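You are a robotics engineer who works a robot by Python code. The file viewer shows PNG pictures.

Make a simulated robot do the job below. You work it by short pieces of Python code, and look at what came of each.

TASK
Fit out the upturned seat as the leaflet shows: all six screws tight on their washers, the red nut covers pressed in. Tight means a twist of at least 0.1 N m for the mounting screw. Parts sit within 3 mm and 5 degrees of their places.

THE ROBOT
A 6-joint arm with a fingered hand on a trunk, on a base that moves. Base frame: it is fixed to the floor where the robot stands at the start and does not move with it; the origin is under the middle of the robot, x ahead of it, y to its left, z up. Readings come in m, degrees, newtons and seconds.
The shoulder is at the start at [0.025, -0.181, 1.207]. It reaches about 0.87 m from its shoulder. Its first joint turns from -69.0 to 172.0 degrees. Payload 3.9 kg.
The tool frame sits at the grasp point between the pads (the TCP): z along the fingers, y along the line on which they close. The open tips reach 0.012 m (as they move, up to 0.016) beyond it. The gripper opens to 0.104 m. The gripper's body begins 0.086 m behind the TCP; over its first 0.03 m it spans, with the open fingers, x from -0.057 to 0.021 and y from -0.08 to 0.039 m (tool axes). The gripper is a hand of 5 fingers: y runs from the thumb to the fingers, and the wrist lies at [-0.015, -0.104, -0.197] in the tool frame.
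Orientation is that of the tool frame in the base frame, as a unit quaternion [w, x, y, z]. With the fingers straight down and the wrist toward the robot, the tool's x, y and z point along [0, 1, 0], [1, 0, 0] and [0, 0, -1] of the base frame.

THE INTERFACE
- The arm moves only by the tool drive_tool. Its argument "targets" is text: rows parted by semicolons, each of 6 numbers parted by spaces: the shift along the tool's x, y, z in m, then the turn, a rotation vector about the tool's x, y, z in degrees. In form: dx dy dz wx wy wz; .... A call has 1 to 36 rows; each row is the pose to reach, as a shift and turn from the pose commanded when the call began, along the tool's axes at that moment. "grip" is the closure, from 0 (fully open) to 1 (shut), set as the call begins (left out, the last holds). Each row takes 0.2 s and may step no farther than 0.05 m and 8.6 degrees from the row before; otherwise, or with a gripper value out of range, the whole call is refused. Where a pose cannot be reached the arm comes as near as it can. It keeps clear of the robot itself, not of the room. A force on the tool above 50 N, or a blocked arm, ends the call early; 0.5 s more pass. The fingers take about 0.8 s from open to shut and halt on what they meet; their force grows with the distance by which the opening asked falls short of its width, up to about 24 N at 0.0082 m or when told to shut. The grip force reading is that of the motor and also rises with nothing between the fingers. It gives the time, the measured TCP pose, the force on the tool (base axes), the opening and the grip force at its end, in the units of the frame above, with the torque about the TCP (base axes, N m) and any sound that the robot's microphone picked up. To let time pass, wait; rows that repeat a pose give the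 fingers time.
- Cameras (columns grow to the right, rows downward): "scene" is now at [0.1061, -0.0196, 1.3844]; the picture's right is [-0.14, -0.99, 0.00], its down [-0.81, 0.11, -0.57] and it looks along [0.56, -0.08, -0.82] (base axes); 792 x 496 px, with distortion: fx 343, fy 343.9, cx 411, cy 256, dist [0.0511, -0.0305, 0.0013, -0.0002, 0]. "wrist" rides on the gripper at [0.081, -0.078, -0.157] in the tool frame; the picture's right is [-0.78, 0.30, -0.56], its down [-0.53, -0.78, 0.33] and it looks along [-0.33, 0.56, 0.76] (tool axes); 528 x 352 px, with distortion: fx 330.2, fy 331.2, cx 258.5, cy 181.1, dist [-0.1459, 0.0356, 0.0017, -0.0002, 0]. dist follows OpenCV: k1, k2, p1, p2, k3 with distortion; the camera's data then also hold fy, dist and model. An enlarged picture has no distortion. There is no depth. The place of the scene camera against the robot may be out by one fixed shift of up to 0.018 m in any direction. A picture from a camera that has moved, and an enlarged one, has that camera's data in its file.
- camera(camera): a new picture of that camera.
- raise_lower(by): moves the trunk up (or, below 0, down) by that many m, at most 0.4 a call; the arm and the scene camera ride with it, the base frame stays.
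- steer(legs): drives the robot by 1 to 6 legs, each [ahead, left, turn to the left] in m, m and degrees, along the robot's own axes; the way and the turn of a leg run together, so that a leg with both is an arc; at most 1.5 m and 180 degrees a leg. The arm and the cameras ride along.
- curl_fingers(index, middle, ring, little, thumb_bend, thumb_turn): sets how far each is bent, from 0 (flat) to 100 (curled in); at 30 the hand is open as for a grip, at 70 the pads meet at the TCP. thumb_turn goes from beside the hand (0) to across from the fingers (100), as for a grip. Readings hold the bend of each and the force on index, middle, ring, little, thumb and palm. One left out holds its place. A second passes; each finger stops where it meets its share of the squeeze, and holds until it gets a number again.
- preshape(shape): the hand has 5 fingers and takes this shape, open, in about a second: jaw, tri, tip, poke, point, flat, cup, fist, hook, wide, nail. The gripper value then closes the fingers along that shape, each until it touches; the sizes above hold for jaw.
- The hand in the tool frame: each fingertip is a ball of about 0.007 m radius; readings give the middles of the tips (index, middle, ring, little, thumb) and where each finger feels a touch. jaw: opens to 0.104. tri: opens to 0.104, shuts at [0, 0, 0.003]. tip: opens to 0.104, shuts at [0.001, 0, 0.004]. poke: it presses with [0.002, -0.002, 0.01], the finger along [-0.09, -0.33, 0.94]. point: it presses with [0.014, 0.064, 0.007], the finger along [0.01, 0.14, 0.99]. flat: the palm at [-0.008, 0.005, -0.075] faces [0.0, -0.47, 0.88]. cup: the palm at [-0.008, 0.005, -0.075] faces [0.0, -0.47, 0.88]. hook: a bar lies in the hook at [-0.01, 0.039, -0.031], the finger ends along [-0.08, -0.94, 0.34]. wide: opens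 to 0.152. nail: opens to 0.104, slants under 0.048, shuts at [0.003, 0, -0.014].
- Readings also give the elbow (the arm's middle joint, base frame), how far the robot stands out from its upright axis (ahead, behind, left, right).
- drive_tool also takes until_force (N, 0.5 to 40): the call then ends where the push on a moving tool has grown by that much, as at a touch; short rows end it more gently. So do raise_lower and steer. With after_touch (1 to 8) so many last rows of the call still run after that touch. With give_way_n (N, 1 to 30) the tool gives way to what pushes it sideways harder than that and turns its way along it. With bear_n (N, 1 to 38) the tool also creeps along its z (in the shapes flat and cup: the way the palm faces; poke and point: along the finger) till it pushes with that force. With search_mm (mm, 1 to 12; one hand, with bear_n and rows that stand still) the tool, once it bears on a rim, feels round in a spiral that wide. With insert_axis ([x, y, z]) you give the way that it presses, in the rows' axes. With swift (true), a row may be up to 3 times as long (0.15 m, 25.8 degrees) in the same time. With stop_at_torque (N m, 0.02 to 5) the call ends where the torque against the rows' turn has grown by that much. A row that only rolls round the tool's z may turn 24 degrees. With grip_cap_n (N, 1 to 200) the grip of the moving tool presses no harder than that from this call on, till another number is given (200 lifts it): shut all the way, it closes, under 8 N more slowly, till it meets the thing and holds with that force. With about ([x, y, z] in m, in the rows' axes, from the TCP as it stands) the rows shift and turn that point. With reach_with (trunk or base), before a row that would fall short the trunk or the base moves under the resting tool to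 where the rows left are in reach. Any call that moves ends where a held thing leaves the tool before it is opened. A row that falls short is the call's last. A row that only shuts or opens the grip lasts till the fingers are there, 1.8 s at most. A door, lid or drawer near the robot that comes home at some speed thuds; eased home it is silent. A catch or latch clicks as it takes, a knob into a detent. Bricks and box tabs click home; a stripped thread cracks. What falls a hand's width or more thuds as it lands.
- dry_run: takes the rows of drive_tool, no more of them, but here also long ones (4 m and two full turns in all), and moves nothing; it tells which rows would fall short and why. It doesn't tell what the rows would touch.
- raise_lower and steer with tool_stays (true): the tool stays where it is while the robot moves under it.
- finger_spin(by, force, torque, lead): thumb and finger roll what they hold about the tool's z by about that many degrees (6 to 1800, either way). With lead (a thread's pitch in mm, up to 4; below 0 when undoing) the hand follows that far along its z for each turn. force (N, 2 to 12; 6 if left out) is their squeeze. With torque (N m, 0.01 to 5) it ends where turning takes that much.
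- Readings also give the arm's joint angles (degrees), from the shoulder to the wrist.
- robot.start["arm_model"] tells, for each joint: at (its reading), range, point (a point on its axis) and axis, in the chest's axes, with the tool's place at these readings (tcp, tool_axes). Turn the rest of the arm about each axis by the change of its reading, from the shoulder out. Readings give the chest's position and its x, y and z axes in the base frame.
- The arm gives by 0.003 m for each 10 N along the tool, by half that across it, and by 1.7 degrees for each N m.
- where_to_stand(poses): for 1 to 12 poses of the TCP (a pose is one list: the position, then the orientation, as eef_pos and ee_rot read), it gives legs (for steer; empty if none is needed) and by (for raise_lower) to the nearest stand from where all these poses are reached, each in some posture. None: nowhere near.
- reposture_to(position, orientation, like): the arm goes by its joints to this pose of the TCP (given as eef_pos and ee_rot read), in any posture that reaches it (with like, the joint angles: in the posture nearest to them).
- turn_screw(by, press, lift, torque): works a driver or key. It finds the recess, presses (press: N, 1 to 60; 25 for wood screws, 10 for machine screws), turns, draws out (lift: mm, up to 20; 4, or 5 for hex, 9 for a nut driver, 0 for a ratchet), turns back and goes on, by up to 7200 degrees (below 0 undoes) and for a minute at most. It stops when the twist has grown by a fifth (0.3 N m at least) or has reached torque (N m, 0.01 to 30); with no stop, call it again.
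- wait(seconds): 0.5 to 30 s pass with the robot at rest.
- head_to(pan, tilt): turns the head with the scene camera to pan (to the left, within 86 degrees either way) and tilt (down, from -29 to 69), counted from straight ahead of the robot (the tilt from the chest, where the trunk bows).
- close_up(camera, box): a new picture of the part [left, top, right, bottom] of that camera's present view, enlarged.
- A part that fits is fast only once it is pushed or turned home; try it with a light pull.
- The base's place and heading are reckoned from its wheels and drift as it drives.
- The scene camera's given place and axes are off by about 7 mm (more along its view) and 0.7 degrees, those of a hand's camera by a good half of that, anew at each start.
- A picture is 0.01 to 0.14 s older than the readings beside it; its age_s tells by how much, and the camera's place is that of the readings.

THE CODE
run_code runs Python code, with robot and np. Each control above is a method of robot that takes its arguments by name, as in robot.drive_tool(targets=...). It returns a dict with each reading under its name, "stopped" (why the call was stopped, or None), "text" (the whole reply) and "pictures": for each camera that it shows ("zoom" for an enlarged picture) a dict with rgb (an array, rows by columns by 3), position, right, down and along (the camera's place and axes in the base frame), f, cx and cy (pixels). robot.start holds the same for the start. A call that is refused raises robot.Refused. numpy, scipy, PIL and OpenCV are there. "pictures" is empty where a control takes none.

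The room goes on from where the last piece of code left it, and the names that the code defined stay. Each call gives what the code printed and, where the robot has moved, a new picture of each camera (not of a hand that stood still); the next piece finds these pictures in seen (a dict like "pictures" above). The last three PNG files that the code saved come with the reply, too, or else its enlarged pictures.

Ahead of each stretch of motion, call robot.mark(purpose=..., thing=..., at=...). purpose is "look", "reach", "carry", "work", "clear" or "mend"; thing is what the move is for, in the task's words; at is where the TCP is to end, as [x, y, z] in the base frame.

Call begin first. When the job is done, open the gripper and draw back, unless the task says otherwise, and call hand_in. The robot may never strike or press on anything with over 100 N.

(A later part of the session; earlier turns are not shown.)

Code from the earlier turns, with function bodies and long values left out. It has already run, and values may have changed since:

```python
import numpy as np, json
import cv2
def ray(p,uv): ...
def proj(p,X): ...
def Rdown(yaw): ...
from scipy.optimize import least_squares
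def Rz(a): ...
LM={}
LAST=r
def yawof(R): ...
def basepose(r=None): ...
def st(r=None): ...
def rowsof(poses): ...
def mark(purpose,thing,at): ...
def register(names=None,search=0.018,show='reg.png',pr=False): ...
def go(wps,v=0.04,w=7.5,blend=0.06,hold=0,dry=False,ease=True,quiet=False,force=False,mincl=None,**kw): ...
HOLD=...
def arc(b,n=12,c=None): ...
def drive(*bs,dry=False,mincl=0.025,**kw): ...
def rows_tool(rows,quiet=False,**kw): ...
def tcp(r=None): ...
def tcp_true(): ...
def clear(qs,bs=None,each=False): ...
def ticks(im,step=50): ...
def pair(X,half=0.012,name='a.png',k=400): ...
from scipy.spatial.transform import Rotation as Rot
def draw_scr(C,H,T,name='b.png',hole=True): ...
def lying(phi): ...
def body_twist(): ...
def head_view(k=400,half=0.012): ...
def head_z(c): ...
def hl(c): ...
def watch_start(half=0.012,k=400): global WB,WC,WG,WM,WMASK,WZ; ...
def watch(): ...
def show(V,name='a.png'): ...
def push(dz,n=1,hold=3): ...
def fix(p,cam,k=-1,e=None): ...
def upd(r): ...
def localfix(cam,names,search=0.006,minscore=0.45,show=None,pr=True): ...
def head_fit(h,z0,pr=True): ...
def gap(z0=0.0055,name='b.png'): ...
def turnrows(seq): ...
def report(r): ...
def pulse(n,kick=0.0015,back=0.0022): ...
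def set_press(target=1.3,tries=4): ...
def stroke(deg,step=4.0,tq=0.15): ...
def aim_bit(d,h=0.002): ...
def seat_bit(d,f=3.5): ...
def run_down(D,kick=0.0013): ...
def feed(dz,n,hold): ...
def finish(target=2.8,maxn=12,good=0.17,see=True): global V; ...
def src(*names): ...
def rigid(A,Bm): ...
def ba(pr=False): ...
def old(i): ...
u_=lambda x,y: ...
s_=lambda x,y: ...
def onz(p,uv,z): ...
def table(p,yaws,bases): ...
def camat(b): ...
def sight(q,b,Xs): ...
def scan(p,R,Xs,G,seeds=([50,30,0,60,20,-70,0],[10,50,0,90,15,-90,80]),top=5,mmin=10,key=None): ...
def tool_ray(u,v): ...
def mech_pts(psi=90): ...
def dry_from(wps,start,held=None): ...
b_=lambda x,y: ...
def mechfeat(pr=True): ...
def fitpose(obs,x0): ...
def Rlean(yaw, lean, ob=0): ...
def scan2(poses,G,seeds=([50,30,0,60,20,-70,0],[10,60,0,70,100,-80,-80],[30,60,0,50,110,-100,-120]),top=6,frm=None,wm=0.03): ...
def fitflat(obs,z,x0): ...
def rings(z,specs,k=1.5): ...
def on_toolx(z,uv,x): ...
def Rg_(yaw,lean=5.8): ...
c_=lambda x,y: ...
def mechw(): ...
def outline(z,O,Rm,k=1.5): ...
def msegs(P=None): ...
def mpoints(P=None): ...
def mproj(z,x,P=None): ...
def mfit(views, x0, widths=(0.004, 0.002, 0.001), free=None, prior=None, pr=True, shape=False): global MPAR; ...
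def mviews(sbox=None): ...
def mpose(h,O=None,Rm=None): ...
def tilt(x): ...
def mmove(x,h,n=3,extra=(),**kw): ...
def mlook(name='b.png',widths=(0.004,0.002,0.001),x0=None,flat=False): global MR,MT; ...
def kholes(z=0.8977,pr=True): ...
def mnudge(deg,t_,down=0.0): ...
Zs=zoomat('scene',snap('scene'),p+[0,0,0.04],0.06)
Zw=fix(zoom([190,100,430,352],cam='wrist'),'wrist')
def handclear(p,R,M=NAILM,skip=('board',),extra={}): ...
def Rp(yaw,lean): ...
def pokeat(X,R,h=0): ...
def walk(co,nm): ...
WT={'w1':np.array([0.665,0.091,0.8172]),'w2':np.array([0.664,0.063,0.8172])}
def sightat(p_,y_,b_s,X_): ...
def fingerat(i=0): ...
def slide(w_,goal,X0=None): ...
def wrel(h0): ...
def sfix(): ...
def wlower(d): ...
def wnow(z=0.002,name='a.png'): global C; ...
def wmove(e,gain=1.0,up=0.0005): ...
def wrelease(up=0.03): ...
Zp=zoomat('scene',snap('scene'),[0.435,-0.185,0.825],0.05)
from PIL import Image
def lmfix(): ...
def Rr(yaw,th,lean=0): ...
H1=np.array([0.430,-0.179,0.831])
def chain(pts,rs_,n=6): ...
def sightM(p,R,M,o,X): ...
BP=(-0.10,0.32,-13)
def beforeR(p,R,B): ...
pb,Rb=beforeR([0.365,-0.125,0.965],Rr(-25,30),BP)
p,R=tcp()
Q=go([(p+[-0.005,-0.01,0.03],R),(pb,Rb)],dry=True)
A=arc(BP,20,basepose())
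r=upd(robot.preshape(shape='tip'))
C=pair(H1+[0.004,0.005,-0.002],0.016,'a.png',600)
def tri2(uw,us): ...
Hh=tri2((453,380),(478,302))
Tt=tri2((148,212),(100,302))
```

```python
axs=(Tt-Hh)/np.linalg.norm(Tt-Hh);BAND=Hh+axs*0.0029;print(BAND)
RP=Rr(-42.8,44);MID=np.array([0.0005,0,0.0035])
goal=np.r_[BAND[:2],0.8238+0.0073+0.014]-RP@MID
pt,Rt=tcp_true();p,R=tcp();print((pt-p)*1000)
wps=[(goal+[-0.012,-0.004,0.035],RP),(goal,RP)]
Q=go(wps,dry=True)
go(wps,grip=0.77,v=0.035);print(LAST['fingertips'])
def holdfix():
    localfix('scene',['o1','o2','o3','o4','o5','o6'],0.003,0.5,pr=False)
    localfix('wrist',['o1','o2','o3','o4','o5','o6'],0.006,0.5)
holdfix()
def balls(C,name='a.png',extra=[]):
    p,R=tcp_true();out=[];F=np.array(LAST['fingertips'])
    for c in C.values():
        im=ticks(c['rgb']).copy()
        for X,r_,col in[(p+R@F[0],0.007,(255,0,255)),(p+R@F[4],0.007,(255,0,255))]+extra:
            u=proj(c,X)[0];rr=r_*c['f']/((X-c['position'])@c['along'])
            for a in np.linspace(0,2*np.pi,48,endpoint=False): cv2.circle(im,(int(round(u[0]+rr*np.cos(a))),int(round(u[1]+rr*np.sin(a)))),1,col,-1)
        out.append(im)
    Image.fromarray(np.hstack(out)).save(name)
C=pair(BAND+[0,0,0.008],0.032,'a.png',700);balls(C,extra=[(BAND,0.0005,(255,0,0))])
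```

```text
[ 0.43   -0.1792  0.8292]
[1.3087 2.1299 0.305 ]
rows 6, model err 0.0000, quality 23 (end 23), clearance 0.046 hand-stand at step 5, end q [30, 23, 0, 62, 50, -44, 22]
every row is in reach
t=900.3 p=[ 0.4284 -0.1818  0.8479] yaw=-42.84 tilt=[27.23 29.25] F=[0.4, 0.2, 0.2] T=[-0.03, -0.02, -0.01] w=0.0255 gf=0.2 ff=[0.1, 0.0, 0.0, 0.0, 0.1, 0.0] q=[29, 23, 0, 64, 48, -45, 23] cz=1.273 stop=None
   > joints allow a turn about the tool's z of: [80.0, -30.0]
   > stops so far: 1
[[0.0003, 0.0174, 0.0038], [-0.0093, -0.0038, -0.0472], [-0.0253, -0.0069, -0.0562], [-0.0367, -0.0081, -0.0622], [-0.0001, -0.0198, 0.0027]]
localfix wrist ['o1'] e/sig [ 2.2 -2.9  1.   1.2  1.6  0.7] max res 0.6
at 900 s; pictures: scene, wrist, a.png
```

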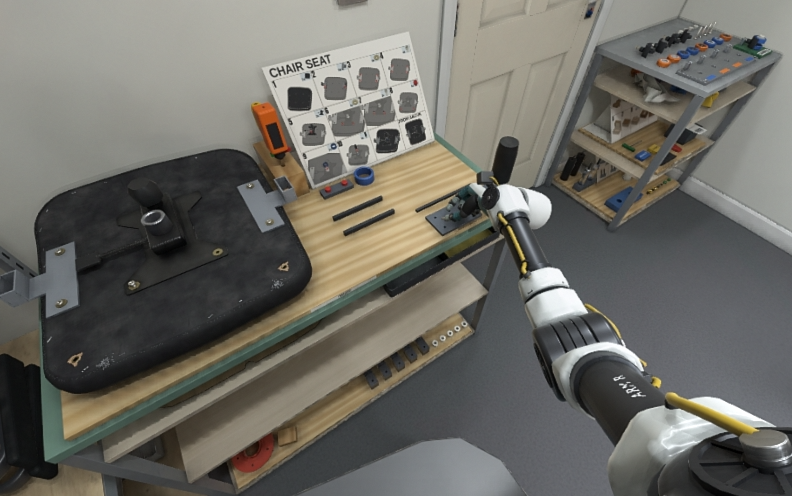

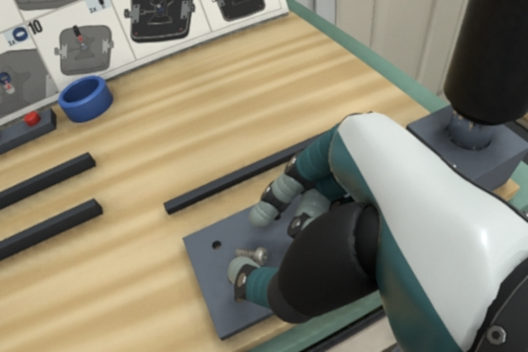

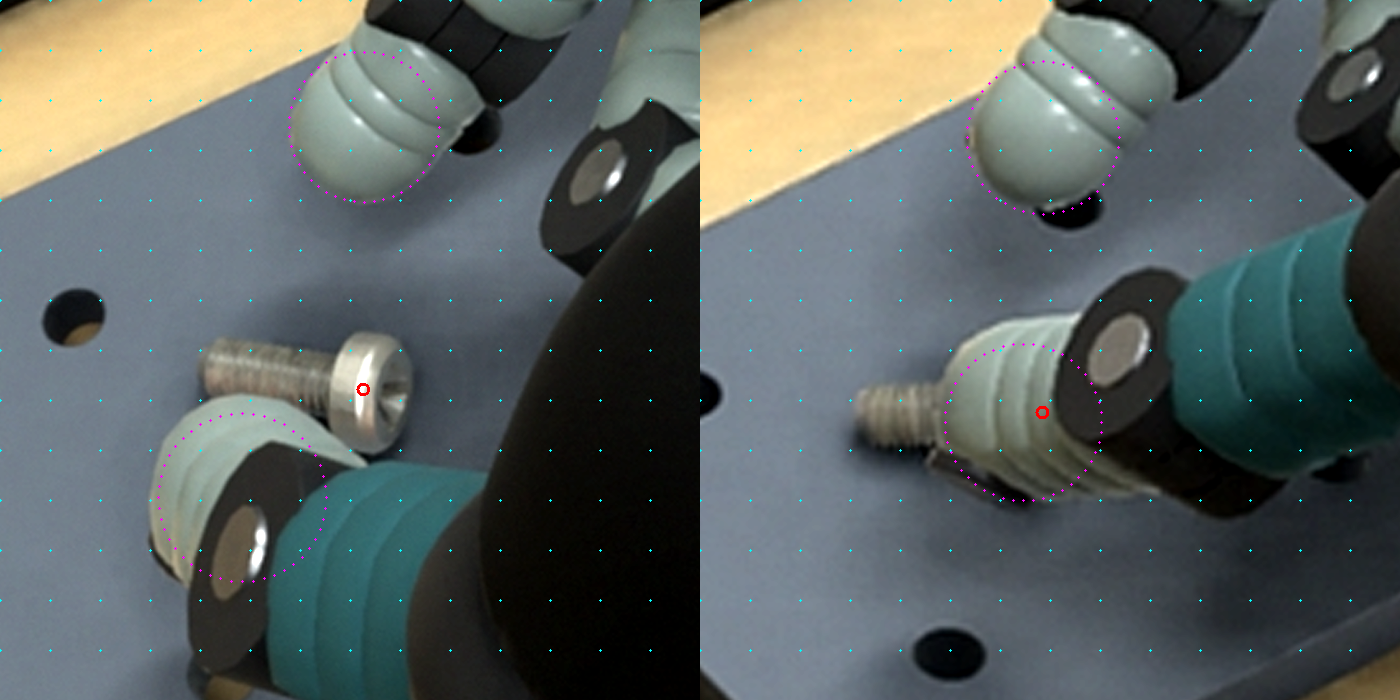

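```python
pt,Rt=tcp_true();p,R=tcp();MID=np.array([0.0002,-0.0005,0.0034]);m=pt+Rt@MID;print((m-BAND)*1000,yawof(Rt),(pt+Rt@np.array(LAST['fingertips'])[[0,4]].T.T[0])[2],(pt+Rt@np.array(LAST['fingertips'])[4])[2])
dxy=(BAND-m)[:2];dz=m[2]-(0.8238+0.0078)
zs=[0.005,dz-0.004,dz-0.002,dz-0.0008,dz]
r=rows_tool([R.T@np.r_[dxy,-z_] for z_ in zs],until_force=1.5);print(LAST.get('touch'))
holdfix();C=pair(BAND+[0,0,0.002],0.028,'a.png',700);balls(C,extra=[(BAND,0.0005,(255,0,0))])
pt,Rt=tcp_true();print((pt+Rt@MID-BAND)*1000)
```

```text
[ 1.7711  1.8349 17.421 ] -42.67433336465892 0.8465164753127855 0.8468726887528658
t=902.2 p=[ 0.4259 -0.1843  0.8346] yaw=-42.84 tilt=[27.11 29.25] F=[-0.1, -0.5, 0.7] T=[0.05, 0.06, 0.03] w=0.0248 gf=0.1 ff=[0.1, 0.1, 0.0, 0.0, 1.4, 0.1] q=[29, 23, 0, 62, 50, -43, 21] cz=1.273 stop=stopped in row 5: the force on the tool changed by as much as was asked; the commanded pose now lies on the row's line, as far along as the tool got
   > touch: [-, -, -, -, [-0.0049, -0.0218, 0.0118]]
   > joints allow a turn about the tool's z of: [80.0, -20.0]
   > stops so far: 1
   > stopped in row 5: the force on the tool changed by as much as was asked; the commanded pose now lies on the row's line, as far along as the tool got
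[None, None, None, None, [-0.0049, -0.0218, 0.0118]]
localfix wrist ['o1'] e/sig [ 4.2 -2.5  1.4  1.1  2.9  0.8] max res 0.7
[-0.9315  1.0414  4.0018]
at 902 s; pictures: scene, wrist, a.png
```

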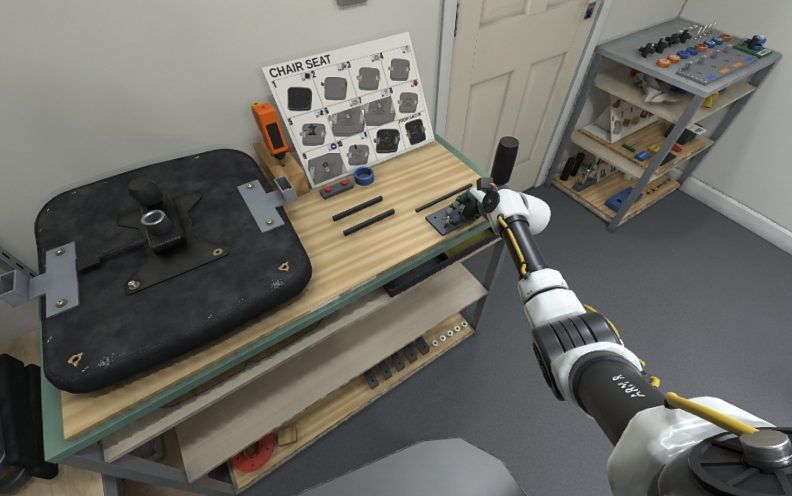

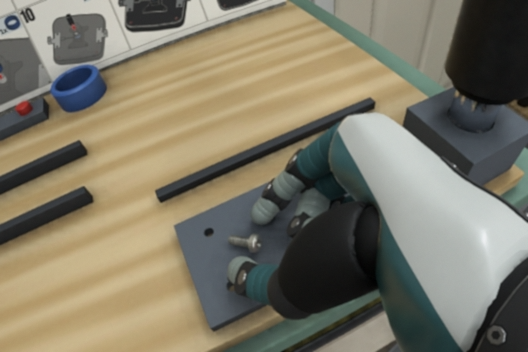

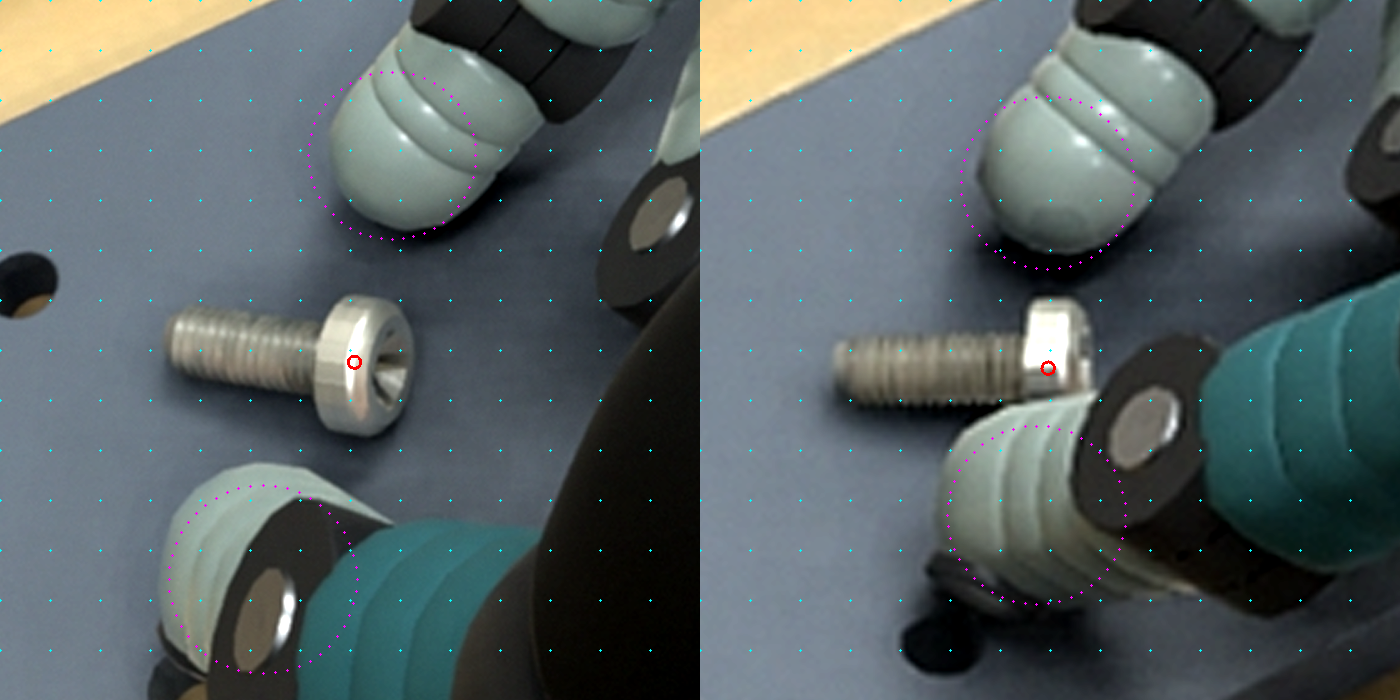

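```python
def rel2(uw,us,bw,bs,X0):
    def res(d_):
        o=[]
        for c,t_,h_ in((C['wrist'],uw,bw),(C['scene'],us,bs)): o+=list(((proj(c,X0+d_/1000)[0]-proj(c,X0)[0])-(np.array(t_)-h_))/4)
        return o
    s=least_squares(res,[0,0,3]);return s.x,s.fun
print(proj(C['wrist'],Hh),proj(C['scene'],Hh),proj(C['wrist'],Tt),proj(C['scene'],Tt))
x,f=rel2((410,151),(357,176),(355,365),(349,368),BAND);print(x,f,Rdown(-42.8).T@x)
print(LAST['fingertips']);Ft=np.array(LAST['fingertips'])
print(Rdown(-42.8).T@(pt+Rt@Ft[0]-BAND)*1000,Rdown(-42.8).T@(pt+Rt@Ft[4]-BAND)*1000)
for c in C.values(): v=c['position']-BAND;print(np.degrees(np.arctan2(v[1],v[0])),np.degrees(np.arcsin(v[2]/np.linalg.norm(v))))
```

```text
[[386.0257 366.6725]] [[383.7569 367.4414]] [[173.2732 333.9867]] [[134.8829 369.3848]]
[ 14.6598 -12.1882   2.6655] [-0.2927 -0.4263  0.2959  0.4015] [ 1.0177 19.0375 -2.6655]
[[0.0011, 0.0182, 0.0047], [-0.0085, -0.0044, -0.0469], [-0.0252, -0.0068, -0.0551], [-0.0367, -0.0081, -0.0622], [0.0001, -0.0198, 0.0029]]
[ 1.7516 17.3024 -3.6587] [ -0.3598 -20.6885  -4.3454]
172.76506083746256 60.56081745466949
136.49368872263244 44.79680638087763
at 902 s; pictures: none, as the robot has not moved
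```

```python
p,R=tcp();axh=np.array([np.cos(np.radians(47.2)),np.sin(np.radians(47.2)),0]);w_=axh*np.radians(2.0)
# sign: index side must go down
yi=R@np.array([0,1,0]);w_*=-np.sign(np.cross(w_,yi)[2])
piv=R@np.array([0,-0.02,0.003]);dp=piv-Rot.from_rotvec(w_).apply(piv)+np.array([0,0,0.0002])-axh*0.0002;print(dp*1000,np.degrees(w_))
row=np.r_[R.T@dp,np.degrees(R.T@w_)]
r=rows_tool([row,row,row],grip=1.0,grip_cap_n=4);print(r['fingertips'],r.get('touch'))
holdfix();C=pair(BAND+[0,0,0.002],0.022,'a.png',700)
```

```text
[-0.0898 -0.1895 -0.4993] [1.3589 1.4675 0.    ]
t=903.4 p=[ 0.4256 -0.1855  0.8347] yaw=-42.81 tilt=[26.04 30.07] F=[0.6, -0.1, 0.9] T=[0.02, -0.01, -0.01] w=0.0040 gf=2.9 ff=[2.9, 0.0, 0.0, 0.0, 2.5, 0.0] q=[30, 23, 0, 61, 50, -45, 22] cz=1.273 stop=None
   > mean force: [-0.08, -0.15, 1.42]
   > touch: [[-0.0005, 0.0055, 0.0054], -, -, -, [-0.001, -0.0036, 0.0048]]
   > joints allow a turn about the tool's z of: [70.0, -20.0]
   > stops so far: 1
[[0.0007, 0.0104, 0.0036], [-0.0085, -0.0044, -0.0469], [-0.0244, -0.0073, -0.0562], [-0.0367, -0.0081, -0.0622], [0.0, -0.0098, 0.0028]] [[-0.0005, 0.0055, 0.0054], None, None, None, [-0.001, -0.0036, 0.0048]]
localfix wrist ['o1', 'o4'] e/sig [ 5.2 -1.8  1.   2.4  3.2  0.2] max res 1.4
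at 903 s; pictures: scene, wrist, a.png
```

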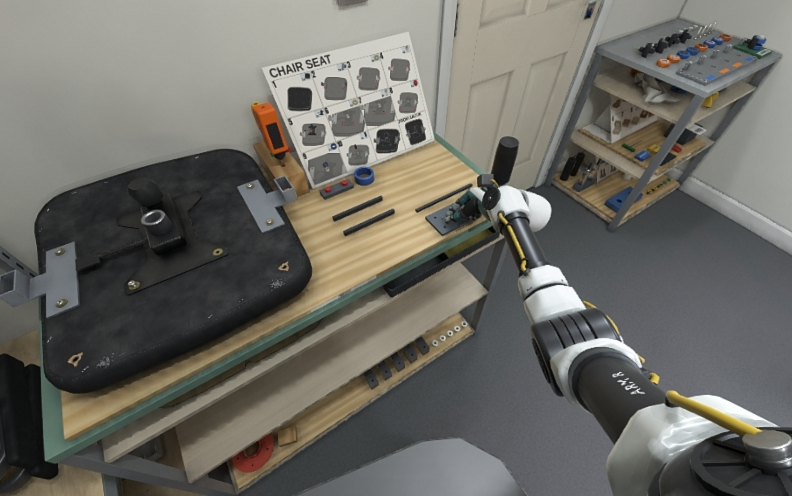

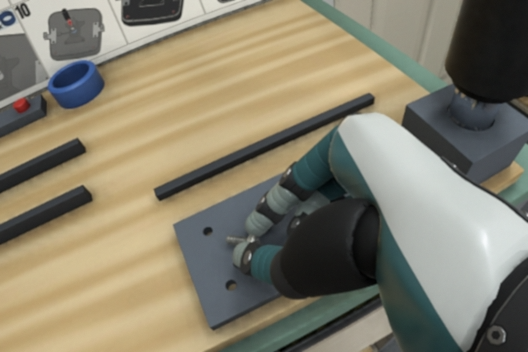

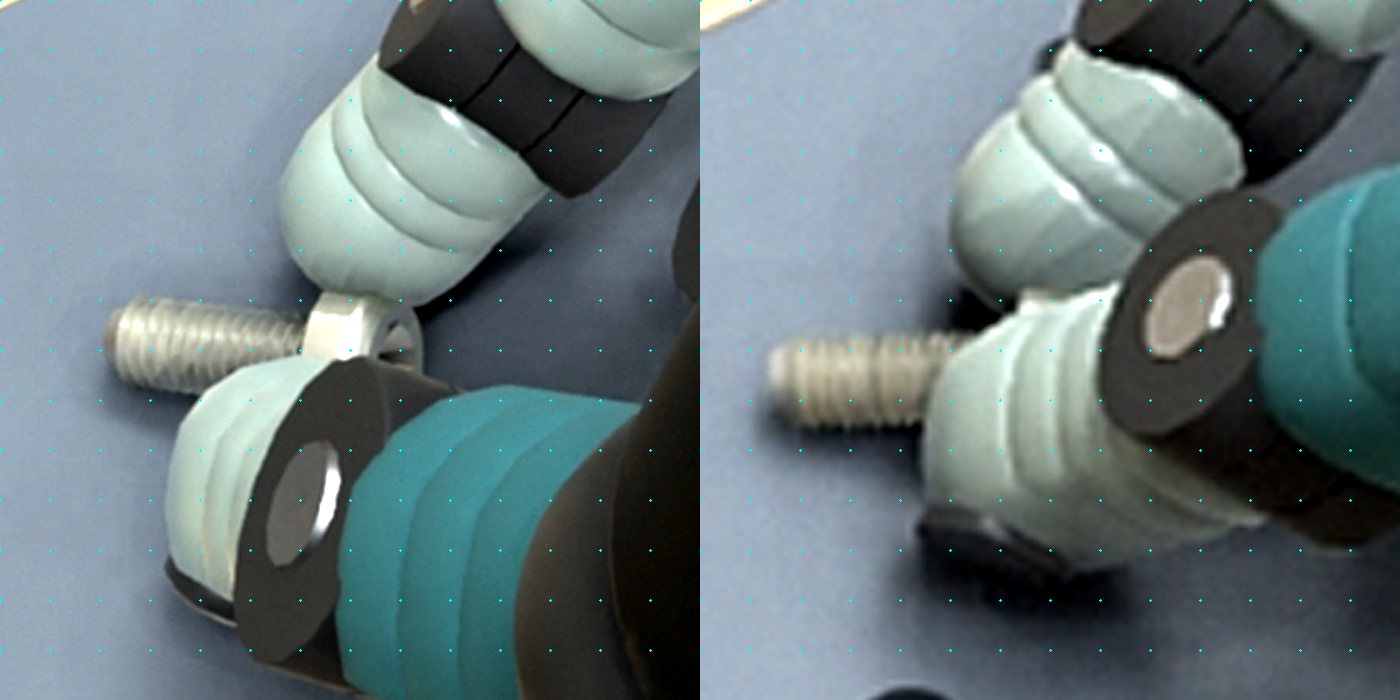

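```python
HOLE='vKR'
mark('carry','screw',LM[HOLE]+[0,0,0.014])
p,R=tcp();r=rows_tool([R.T@np.array([0,0,z_]) for z_ in(0.0008,0.002,0.0035,0.006)]);print(r['fingertips'],r.get('touch'))
holdfix();C=pair(BAND+[0,0,0.006],0.022,'a.png',700)
```

```text
t=904.9 p=[ 0.4263 -0.1834  0.8395] yaw=-42.78 tilt=[26.02 30.1 ] F=[-0.2, -0.5, 1.6] T=[0.02, -0.02, 0.0] w=0.0000 gf=1.2 ff=[0.8, 0.0, 0.0, 0.1, 0.9, 0.1] q=[30, 23, 0, 62, 49, -46, 22] cz=1.273 stop=None
   > touch: [[-0.0022, 0.0015, 0.0058], -, -, -, [-0.0023, -0.0014, 0.0061]]
   > joints allow a turn about the tool's z of: [70.0, -30.0]
   > stops so far: 1
[[0.0012, 0.0058, 0.0038], [-0.0095, -0.0036, -0.0487], [-0.024, -0.0073, -0.0578], [-0.0353, -0.0084, -0.0639], [-0.0004, -0.0072, 0.0027]] [[-0.0022, 0.0015, 0.0058], None, None, None, [-0.0023, -0.0014, 0.0061]]
localfix wrist ['o1', 'o4'] e/sig [ 2.7 -2.1  0.7  2.7  2.   0.1] max res 1.5
at 905 s; pictures: scene, wrist, a.png
```

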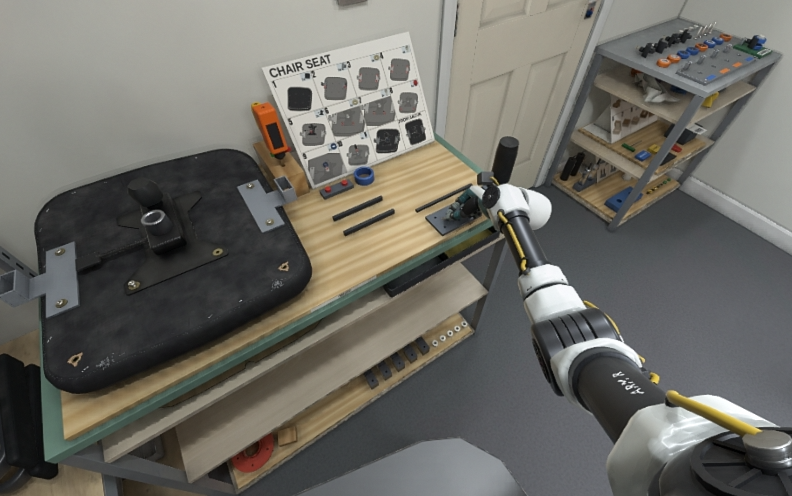

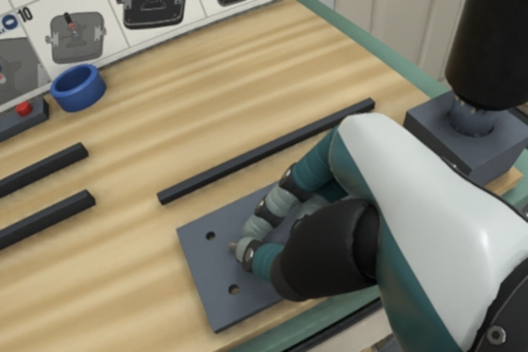

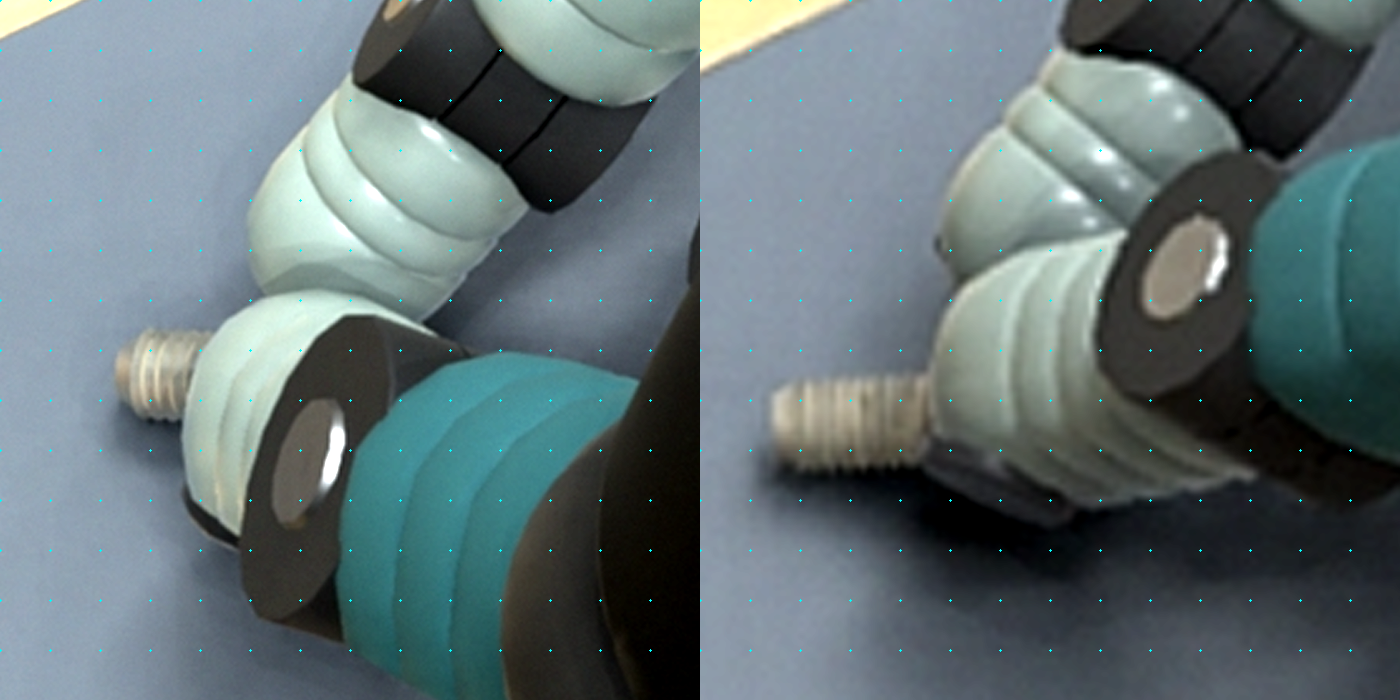

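```python
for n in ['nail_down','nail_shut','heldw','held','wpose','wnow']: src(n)
print(HOLD,WT)
Image.fromarray(Zs['rgb']).save('a.png');Image.fromarray(Zw['rgb']).save('b.png');Image.fromarray(Zp['rgb']).save('c.png')
```

```text
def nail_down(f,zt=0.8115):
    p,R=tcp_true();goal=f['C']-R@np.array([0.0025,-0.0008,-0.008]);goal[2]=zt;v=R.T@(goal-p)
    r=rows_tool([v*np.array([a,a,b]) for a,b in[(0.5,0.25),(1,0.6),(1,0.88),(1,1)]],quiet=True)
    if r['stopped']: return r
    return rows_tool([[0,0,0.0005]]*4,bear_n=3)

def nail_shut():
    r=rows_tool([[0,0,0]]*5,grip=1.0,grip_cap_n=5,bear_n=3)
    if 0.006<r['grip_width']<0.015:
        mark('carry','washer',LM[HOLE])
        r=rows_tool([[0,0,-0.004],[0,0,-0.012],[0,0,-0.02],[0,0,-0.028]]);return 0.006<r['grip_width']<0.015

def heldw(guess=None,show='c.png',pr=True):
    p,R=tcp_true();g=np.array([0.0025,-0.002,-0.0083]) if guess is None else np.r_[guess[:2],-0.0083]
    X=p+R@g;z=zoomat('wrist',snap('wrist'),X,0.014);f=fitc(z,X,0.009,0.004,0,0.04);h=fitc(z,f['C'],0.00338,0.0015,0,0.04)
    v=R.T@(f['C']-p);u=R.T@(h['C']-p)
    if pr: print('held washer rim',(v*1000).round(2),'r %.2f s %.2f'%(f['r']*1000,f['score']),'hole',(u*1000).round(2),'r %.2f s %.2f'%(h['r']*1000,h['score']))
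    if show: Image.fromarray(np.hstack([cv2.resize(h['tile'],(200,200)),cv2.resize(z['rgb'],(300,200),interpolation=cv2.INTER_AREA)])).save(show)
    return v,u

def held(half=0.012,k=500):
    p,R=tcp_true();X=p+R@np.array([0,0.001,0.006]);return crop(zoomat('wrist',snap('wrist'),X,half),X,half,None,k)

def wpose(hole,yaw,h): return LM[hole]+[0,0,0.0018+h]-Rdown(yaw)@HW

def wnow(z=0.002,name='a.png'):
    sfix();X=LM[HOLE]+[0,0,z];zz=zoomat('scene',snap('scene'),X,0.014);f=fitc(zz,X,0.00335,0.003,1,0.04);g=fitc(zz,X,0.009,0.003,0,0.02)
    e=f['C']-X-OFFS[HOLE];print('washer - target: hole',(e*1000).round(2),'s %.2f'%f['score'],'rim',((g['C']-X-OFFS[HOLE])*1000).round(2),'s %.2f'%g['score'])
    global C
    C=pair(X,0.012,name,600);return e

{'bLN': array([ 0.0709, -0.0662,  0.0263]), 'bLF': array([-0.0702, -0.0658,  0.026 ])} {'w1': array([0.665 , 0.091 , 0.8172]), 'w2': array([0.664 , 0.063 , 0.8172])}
at 905 s; pictures: a.png, b.png, c.png
```

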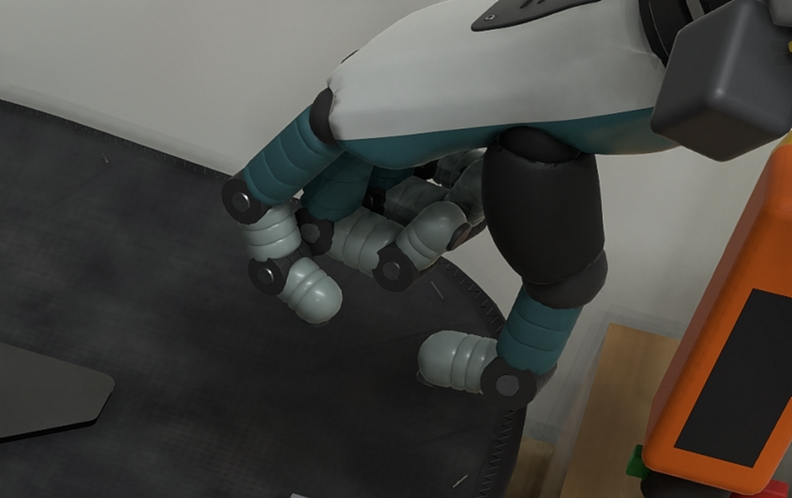

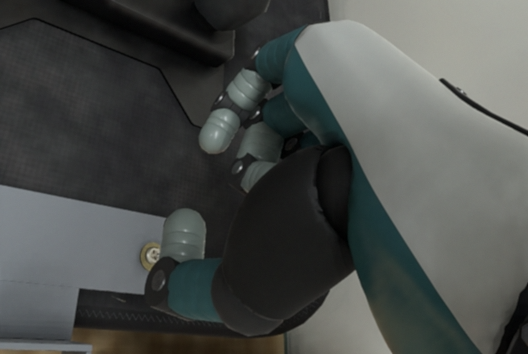

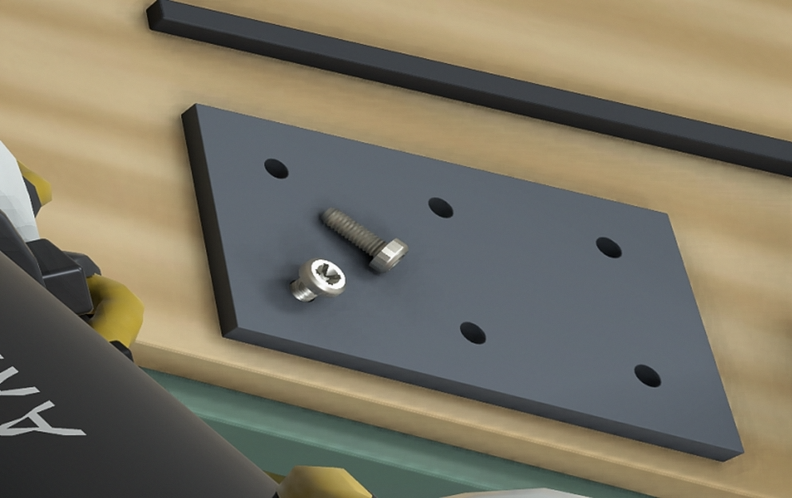

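```python
mark('mend','screw',BAND+[0,0,0.0])
RP=Rr(-42.8,33)
p,R=tcp();wps=[(p+[0.002,0.002,0.018],RP)]
go(wps,v=0.02,grip=0.8)
r=upd(robot.preshape(shape='nail'));st(r);print(r['fingertips'])
holdfix();C=pair(BAND+[0.004,0.005,-0.002],0.016,'a.png',600);draw_scr(C,Hh,Tt,'a.png',hole=False)
```

```text
t=906.2 p=[ 0.4282 -0.1834  0.8571] yaw=-43.10 tilt=[21.23 22.79] F=[0.4, 0.2, 0.0] T=[0.01, 0.0, -0.02] w=0.0182 gf=0.0 ff=[0.1, 0.0, 0.1, 0.0, 0.1, 0.0] q=[31, 20, 0, 68, 31, -52, 29] cz=1.273 stop=None
   > joints allow a turn about the tool's z of: [80.0, -50.0]
   > stops so far: 1
t=907.1 p=[ 0.428  -0.1832  0.857 ] yaw=-43.08 tilt=[21.24 22.81] F=[0.3, -0.4, 0.5] T=[-0.03, 0.0, -0.03] w=0.0979 gf=0.1 ff=[0.1, 0.0, 0.0, 0.1, 0.0, 0.0] q=[31, 20, 0, 68, 31, -52, 29] cz=1.273 stop=None
   > stops so far: 1
[[-0.0003, 0.0576, 0.0032], [-0.009, -0.0035, -0.0465], [-0.0252, -0.0067, -0.0559], [-0.0364, -0.0078, -0.0618], [-0.0002, -0.0587, 0.0019]]
localfix wrist ['o1', 'o2', 'o4'] e/sig [ 3.8 -3.4  1.   2.   2.7  0.2] max res 1.2
at 907 s; pictures: scene, wrist, a.png
```

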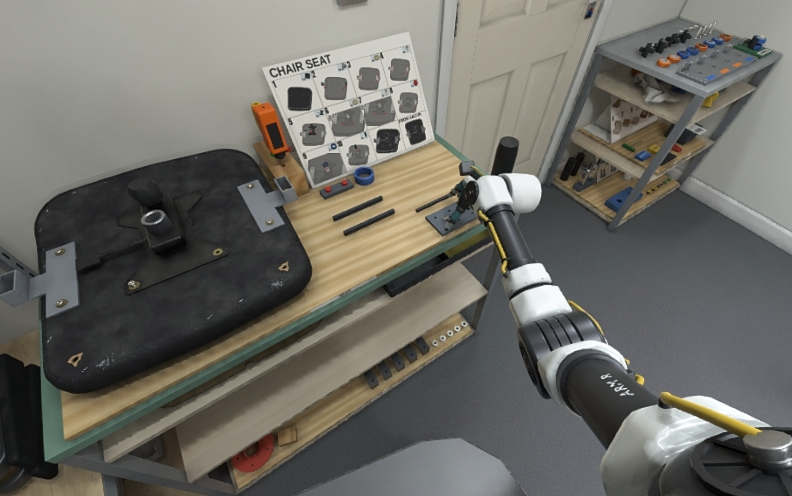

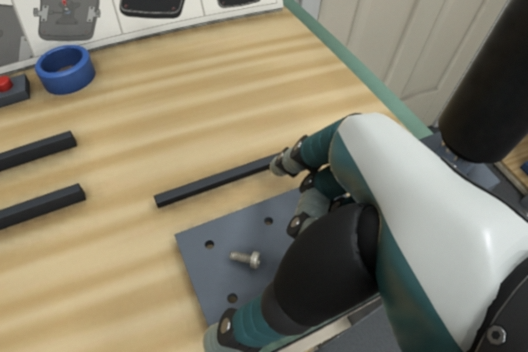

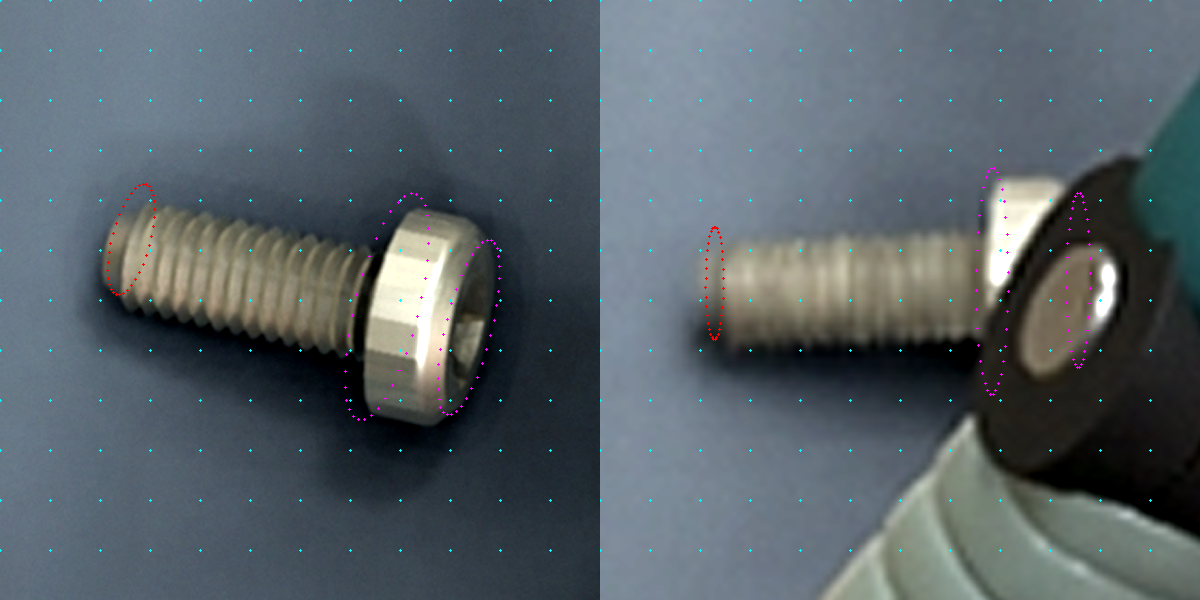

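```python
lat=np.array([-0.734,0.679,0]);Tt=Tt+lat*0.0008;Hh=Hh+lat*0.0002;axs=(Tt-Hh)/np.linalg.norm(Tt-Hh);BAND=Hh+axs*0.0029;axh=np.r_[axs[:2],0]/np.linalg.norm(axs[:2]);hd=np.degrees(np.arctan2(axh[1],axh[0]));print(hd)
RP=Rr(hd-90,33,-1.2);MID=np.array([0.0025,-0.0005,-0.014])
pt,Rt=tcp_true();p,R=tcp();goal=np.r_[(BAND-axh*0.0004)[:2],0.8238+0.0093+0.006]-RP@MID;print((goal-pt)*1000)
g_=goal+p-pt
rows=rowsof([(p,R),(p,R),(p+(g_-p)*[0.4,0.4,0.15],RP),(p+(g_-p)*[0.8,0.8,0.5],RP),(p+(g_-p)*[1,1,0.85],RP),(g_,RP)][1:])
r=upd(robot.drive_tool(targets=rows,grip=0.78,until_force=3));st(r);print(r['fingertips'])
holdfix();C=pair(BAND+[0,0,0.004],0.028,'a.png',700);balls(C,extra=[(BAND,0.0005,(255,0,0))])
pt,Rt=tcp_true();Ft=np.array(LAST['fingertips']);Rh=Rdown(hd-90);print(Rh.T@(pt+Rt@Ft[0]-BAND)*1000,Rh.T@(pt+Rt@Ft[4]-BAND)*1000)
```

```text
47.57638211372315
[  2.938    3.8543 -31.3627]
t=910.6 p=[ 0.4319 -0.1774  0.8268] yaw=-43.02 tilt=[21.92 22.48] F=[1.2, -0.2, -0.5] T=[-0.02, 0.01, 0.02] w=0.0226 gf=0.0 ff=[0.0, 0.0, 0.1, 0.0, 0.0, 0.0] q=[31, 18, 0, 63, 31, -46, 26] cz=1.273 stop=None
   > joints allow a turn about the tool's z of: [70.0, -40.0]
   > stops so far: 1
[[0.003, 0.0188, -0.0132], [-0.009, -0.0035, -0.0465], [-0.0246, -0.006, -0.0552], [-0.0367, -0.0081, -0.0623], [0.0018, -0.0193, -0.0149]]
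localfix wrist ['o1'] e/sig [ 2.3 -2.1  1.1  1.4  2.2  0.4] max res 0.6
[  0.7787  18.7809 -10.8971] [ -0.8947 -19.3387 -11.0952]
at 911 s; pictures: scene, wrist, a.png
```

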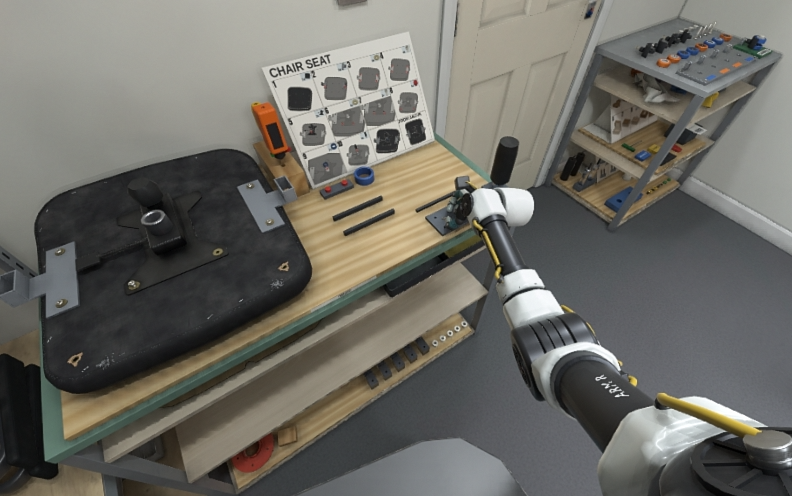

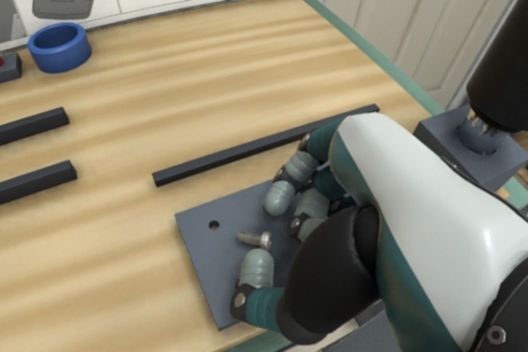

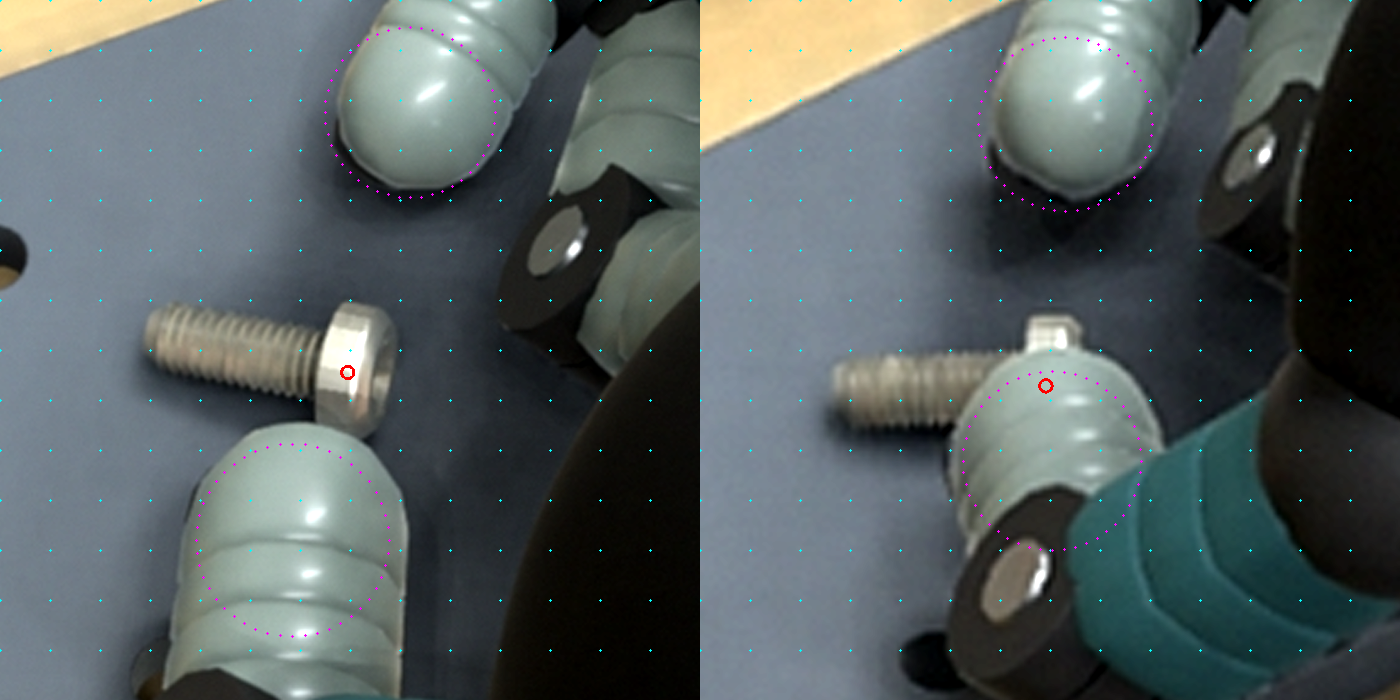

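```python
p,R=tcp();dxy=-axh*0.0007
r=rows_tool([R.T@(dxy+[0,0,-z_]) for z_ in(0.003,0.0055,0.0068,0.0078,0.0086,0.0094,0.0102)],until_force=3.0);print(r['fingertips'])
holdfix();C=pair(BAND+[0,0,0.002],0.024,'a.png',700);balls(C,extra=[(BAND,0.0005,(255,0,0))])
pt,Rt=tcp_true();Ft=np.array(LAST['fingertips']);print(Rh.T@(pt+Rt@Ft[0]-BAND)*1000,Rh.T@(pt+Rt@Ft[4]-BAND)*1000)
```

```text
t=912.3 p=[ 0.4299 -0.1787  0.8178] yaw=-43.02 tilt=[21.95 22.47] F=[0.1, 0.1, 1.9] T=[0.02, 0.05, 0.03] w=0.0226 gf=0.1 ff=[0.0, 0.0, 0.0, 0.0, 1.6, 0.0] q=[31, 18, 0, 61, 32, -45, 24] cz=1.273 stop=None
   > touch: [-, -, -, -, [-0.0023, -0.0227, -0.0069]]
   > joints allow a turn about the tool's z of: [70.0, -30.0]
   > stops so far: 1
[[0.003, 0.0188, -0.0132], [-0.009, -0.0035, -0.0465], [-0.0246, -0.006, -0.0552], [-0.0367, -0.0081, -0.0623], [0.0018, -0.0193, -0.0149]]
localfix wrist ['o1', 'o4'] e/sig [ 3.  -2.1  1.4  2.6  3.   0.1] max res 0.8
[-0.4666 18.0624 -1.5751] [ -2.1693 -20.0557  -1.8024]
at 912 s; pictures: scene, wrist, a.png
```

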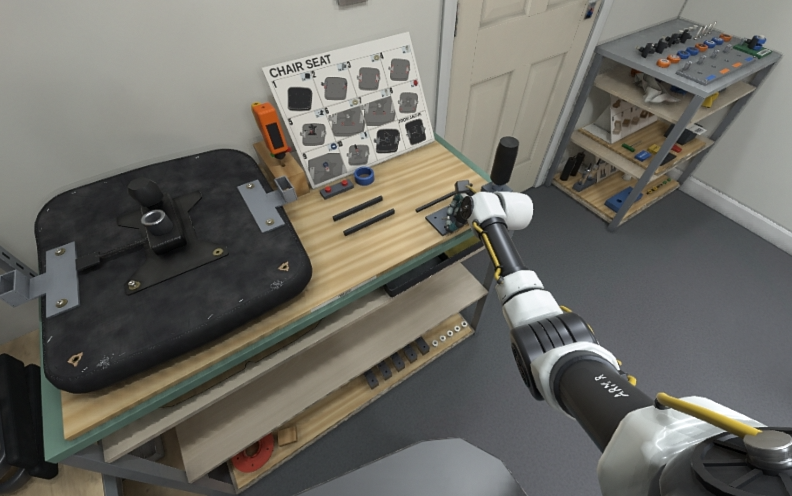

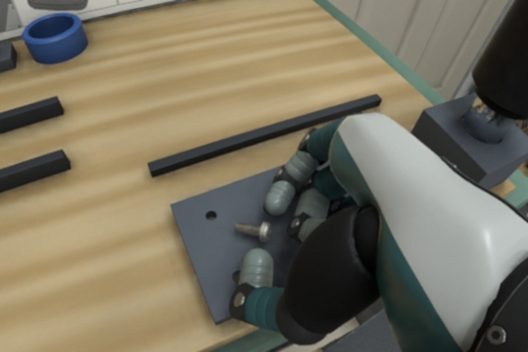

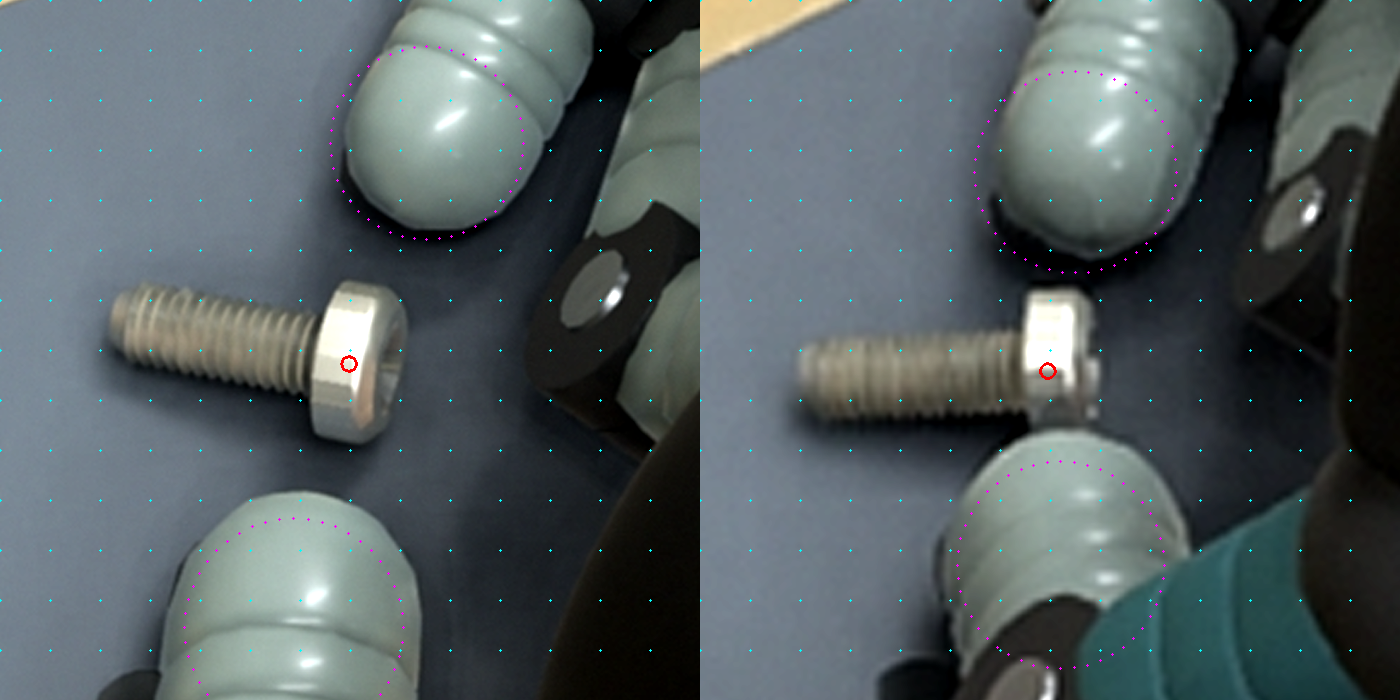

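```python
p,R=tcp();yi=R@np.array([0,1,0]);w_=axh*np.radians(1.2);w_*=-np.sign(np.cross(w_,yi)[2]);w_=w_+np.array([0,0,-np.radians(1.8)])
piv=R@np.array([0.002,0,-0.014]);dp=piv-Rot.from_rotvec(w_).apply(piv)+axh*0.0009+[0,0,-0.0008]
row=np.r_[R.T@dp,np.degrees(R.T@w_)]
r=rows_tool([row*0.6,row]);print(r['fingertips'])
holdfix();C=pair(BAND+[0,0,0.002],0.024,'a.png',700);balls(C,extra=[(BAND,0.0005,(255,0,0))])
pt,Rt=tcp_true();Ft=np.array(LAST['fingertips']);print(Rh.T@(pt+Rt@Ft[0]-BAND)*1000,Rh.T@(pt+Rt@Ft[4]-BAND)*1000)
```

```text
t=913.1 p=[ 0.4313 -0.1793  0.8174] yaw=-44.78 tilt=[21.83 22.28] F=[-0.3, -0.2, 3.5] T=[-0.02, 0.01, -0.01] w=0.0229 gf=0.1 ff=[1.4, 0.0, 0.6, 0.1, 2.0, 0.1] q=[31, 18, 0, 60, 30, -45, 27] cz=1.273 stop=None
   > touch: [[-0.0032, 0.0216, -0.0087], -, [-0.0344, 0.0237, -0.0291], -, [-0.002, -0.0224, -0.0074]]
   > joints allow a turn about the tool's z of: [70.0, -40.0]
   > stops so far: 1
[[0.0031, 0.0197, -0.0138], [-0.009, -0.0035, -0.0465], [-0.0246, -0.006, -0.0552], [-0.0367, -0.0081, -0.0623], [0.0018, -0.0193, -0.0149]]
localfix wrist ['o1'] e/sig [ 2.7 -1.8  1.2  1.3  2.8  0.4] max res 0.6
[-1.5549 20.0698 -1.4768] [ -1.7862 -18.9643  -1.9103]
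at 913 s; pictures: scene, wrist, a.png
```

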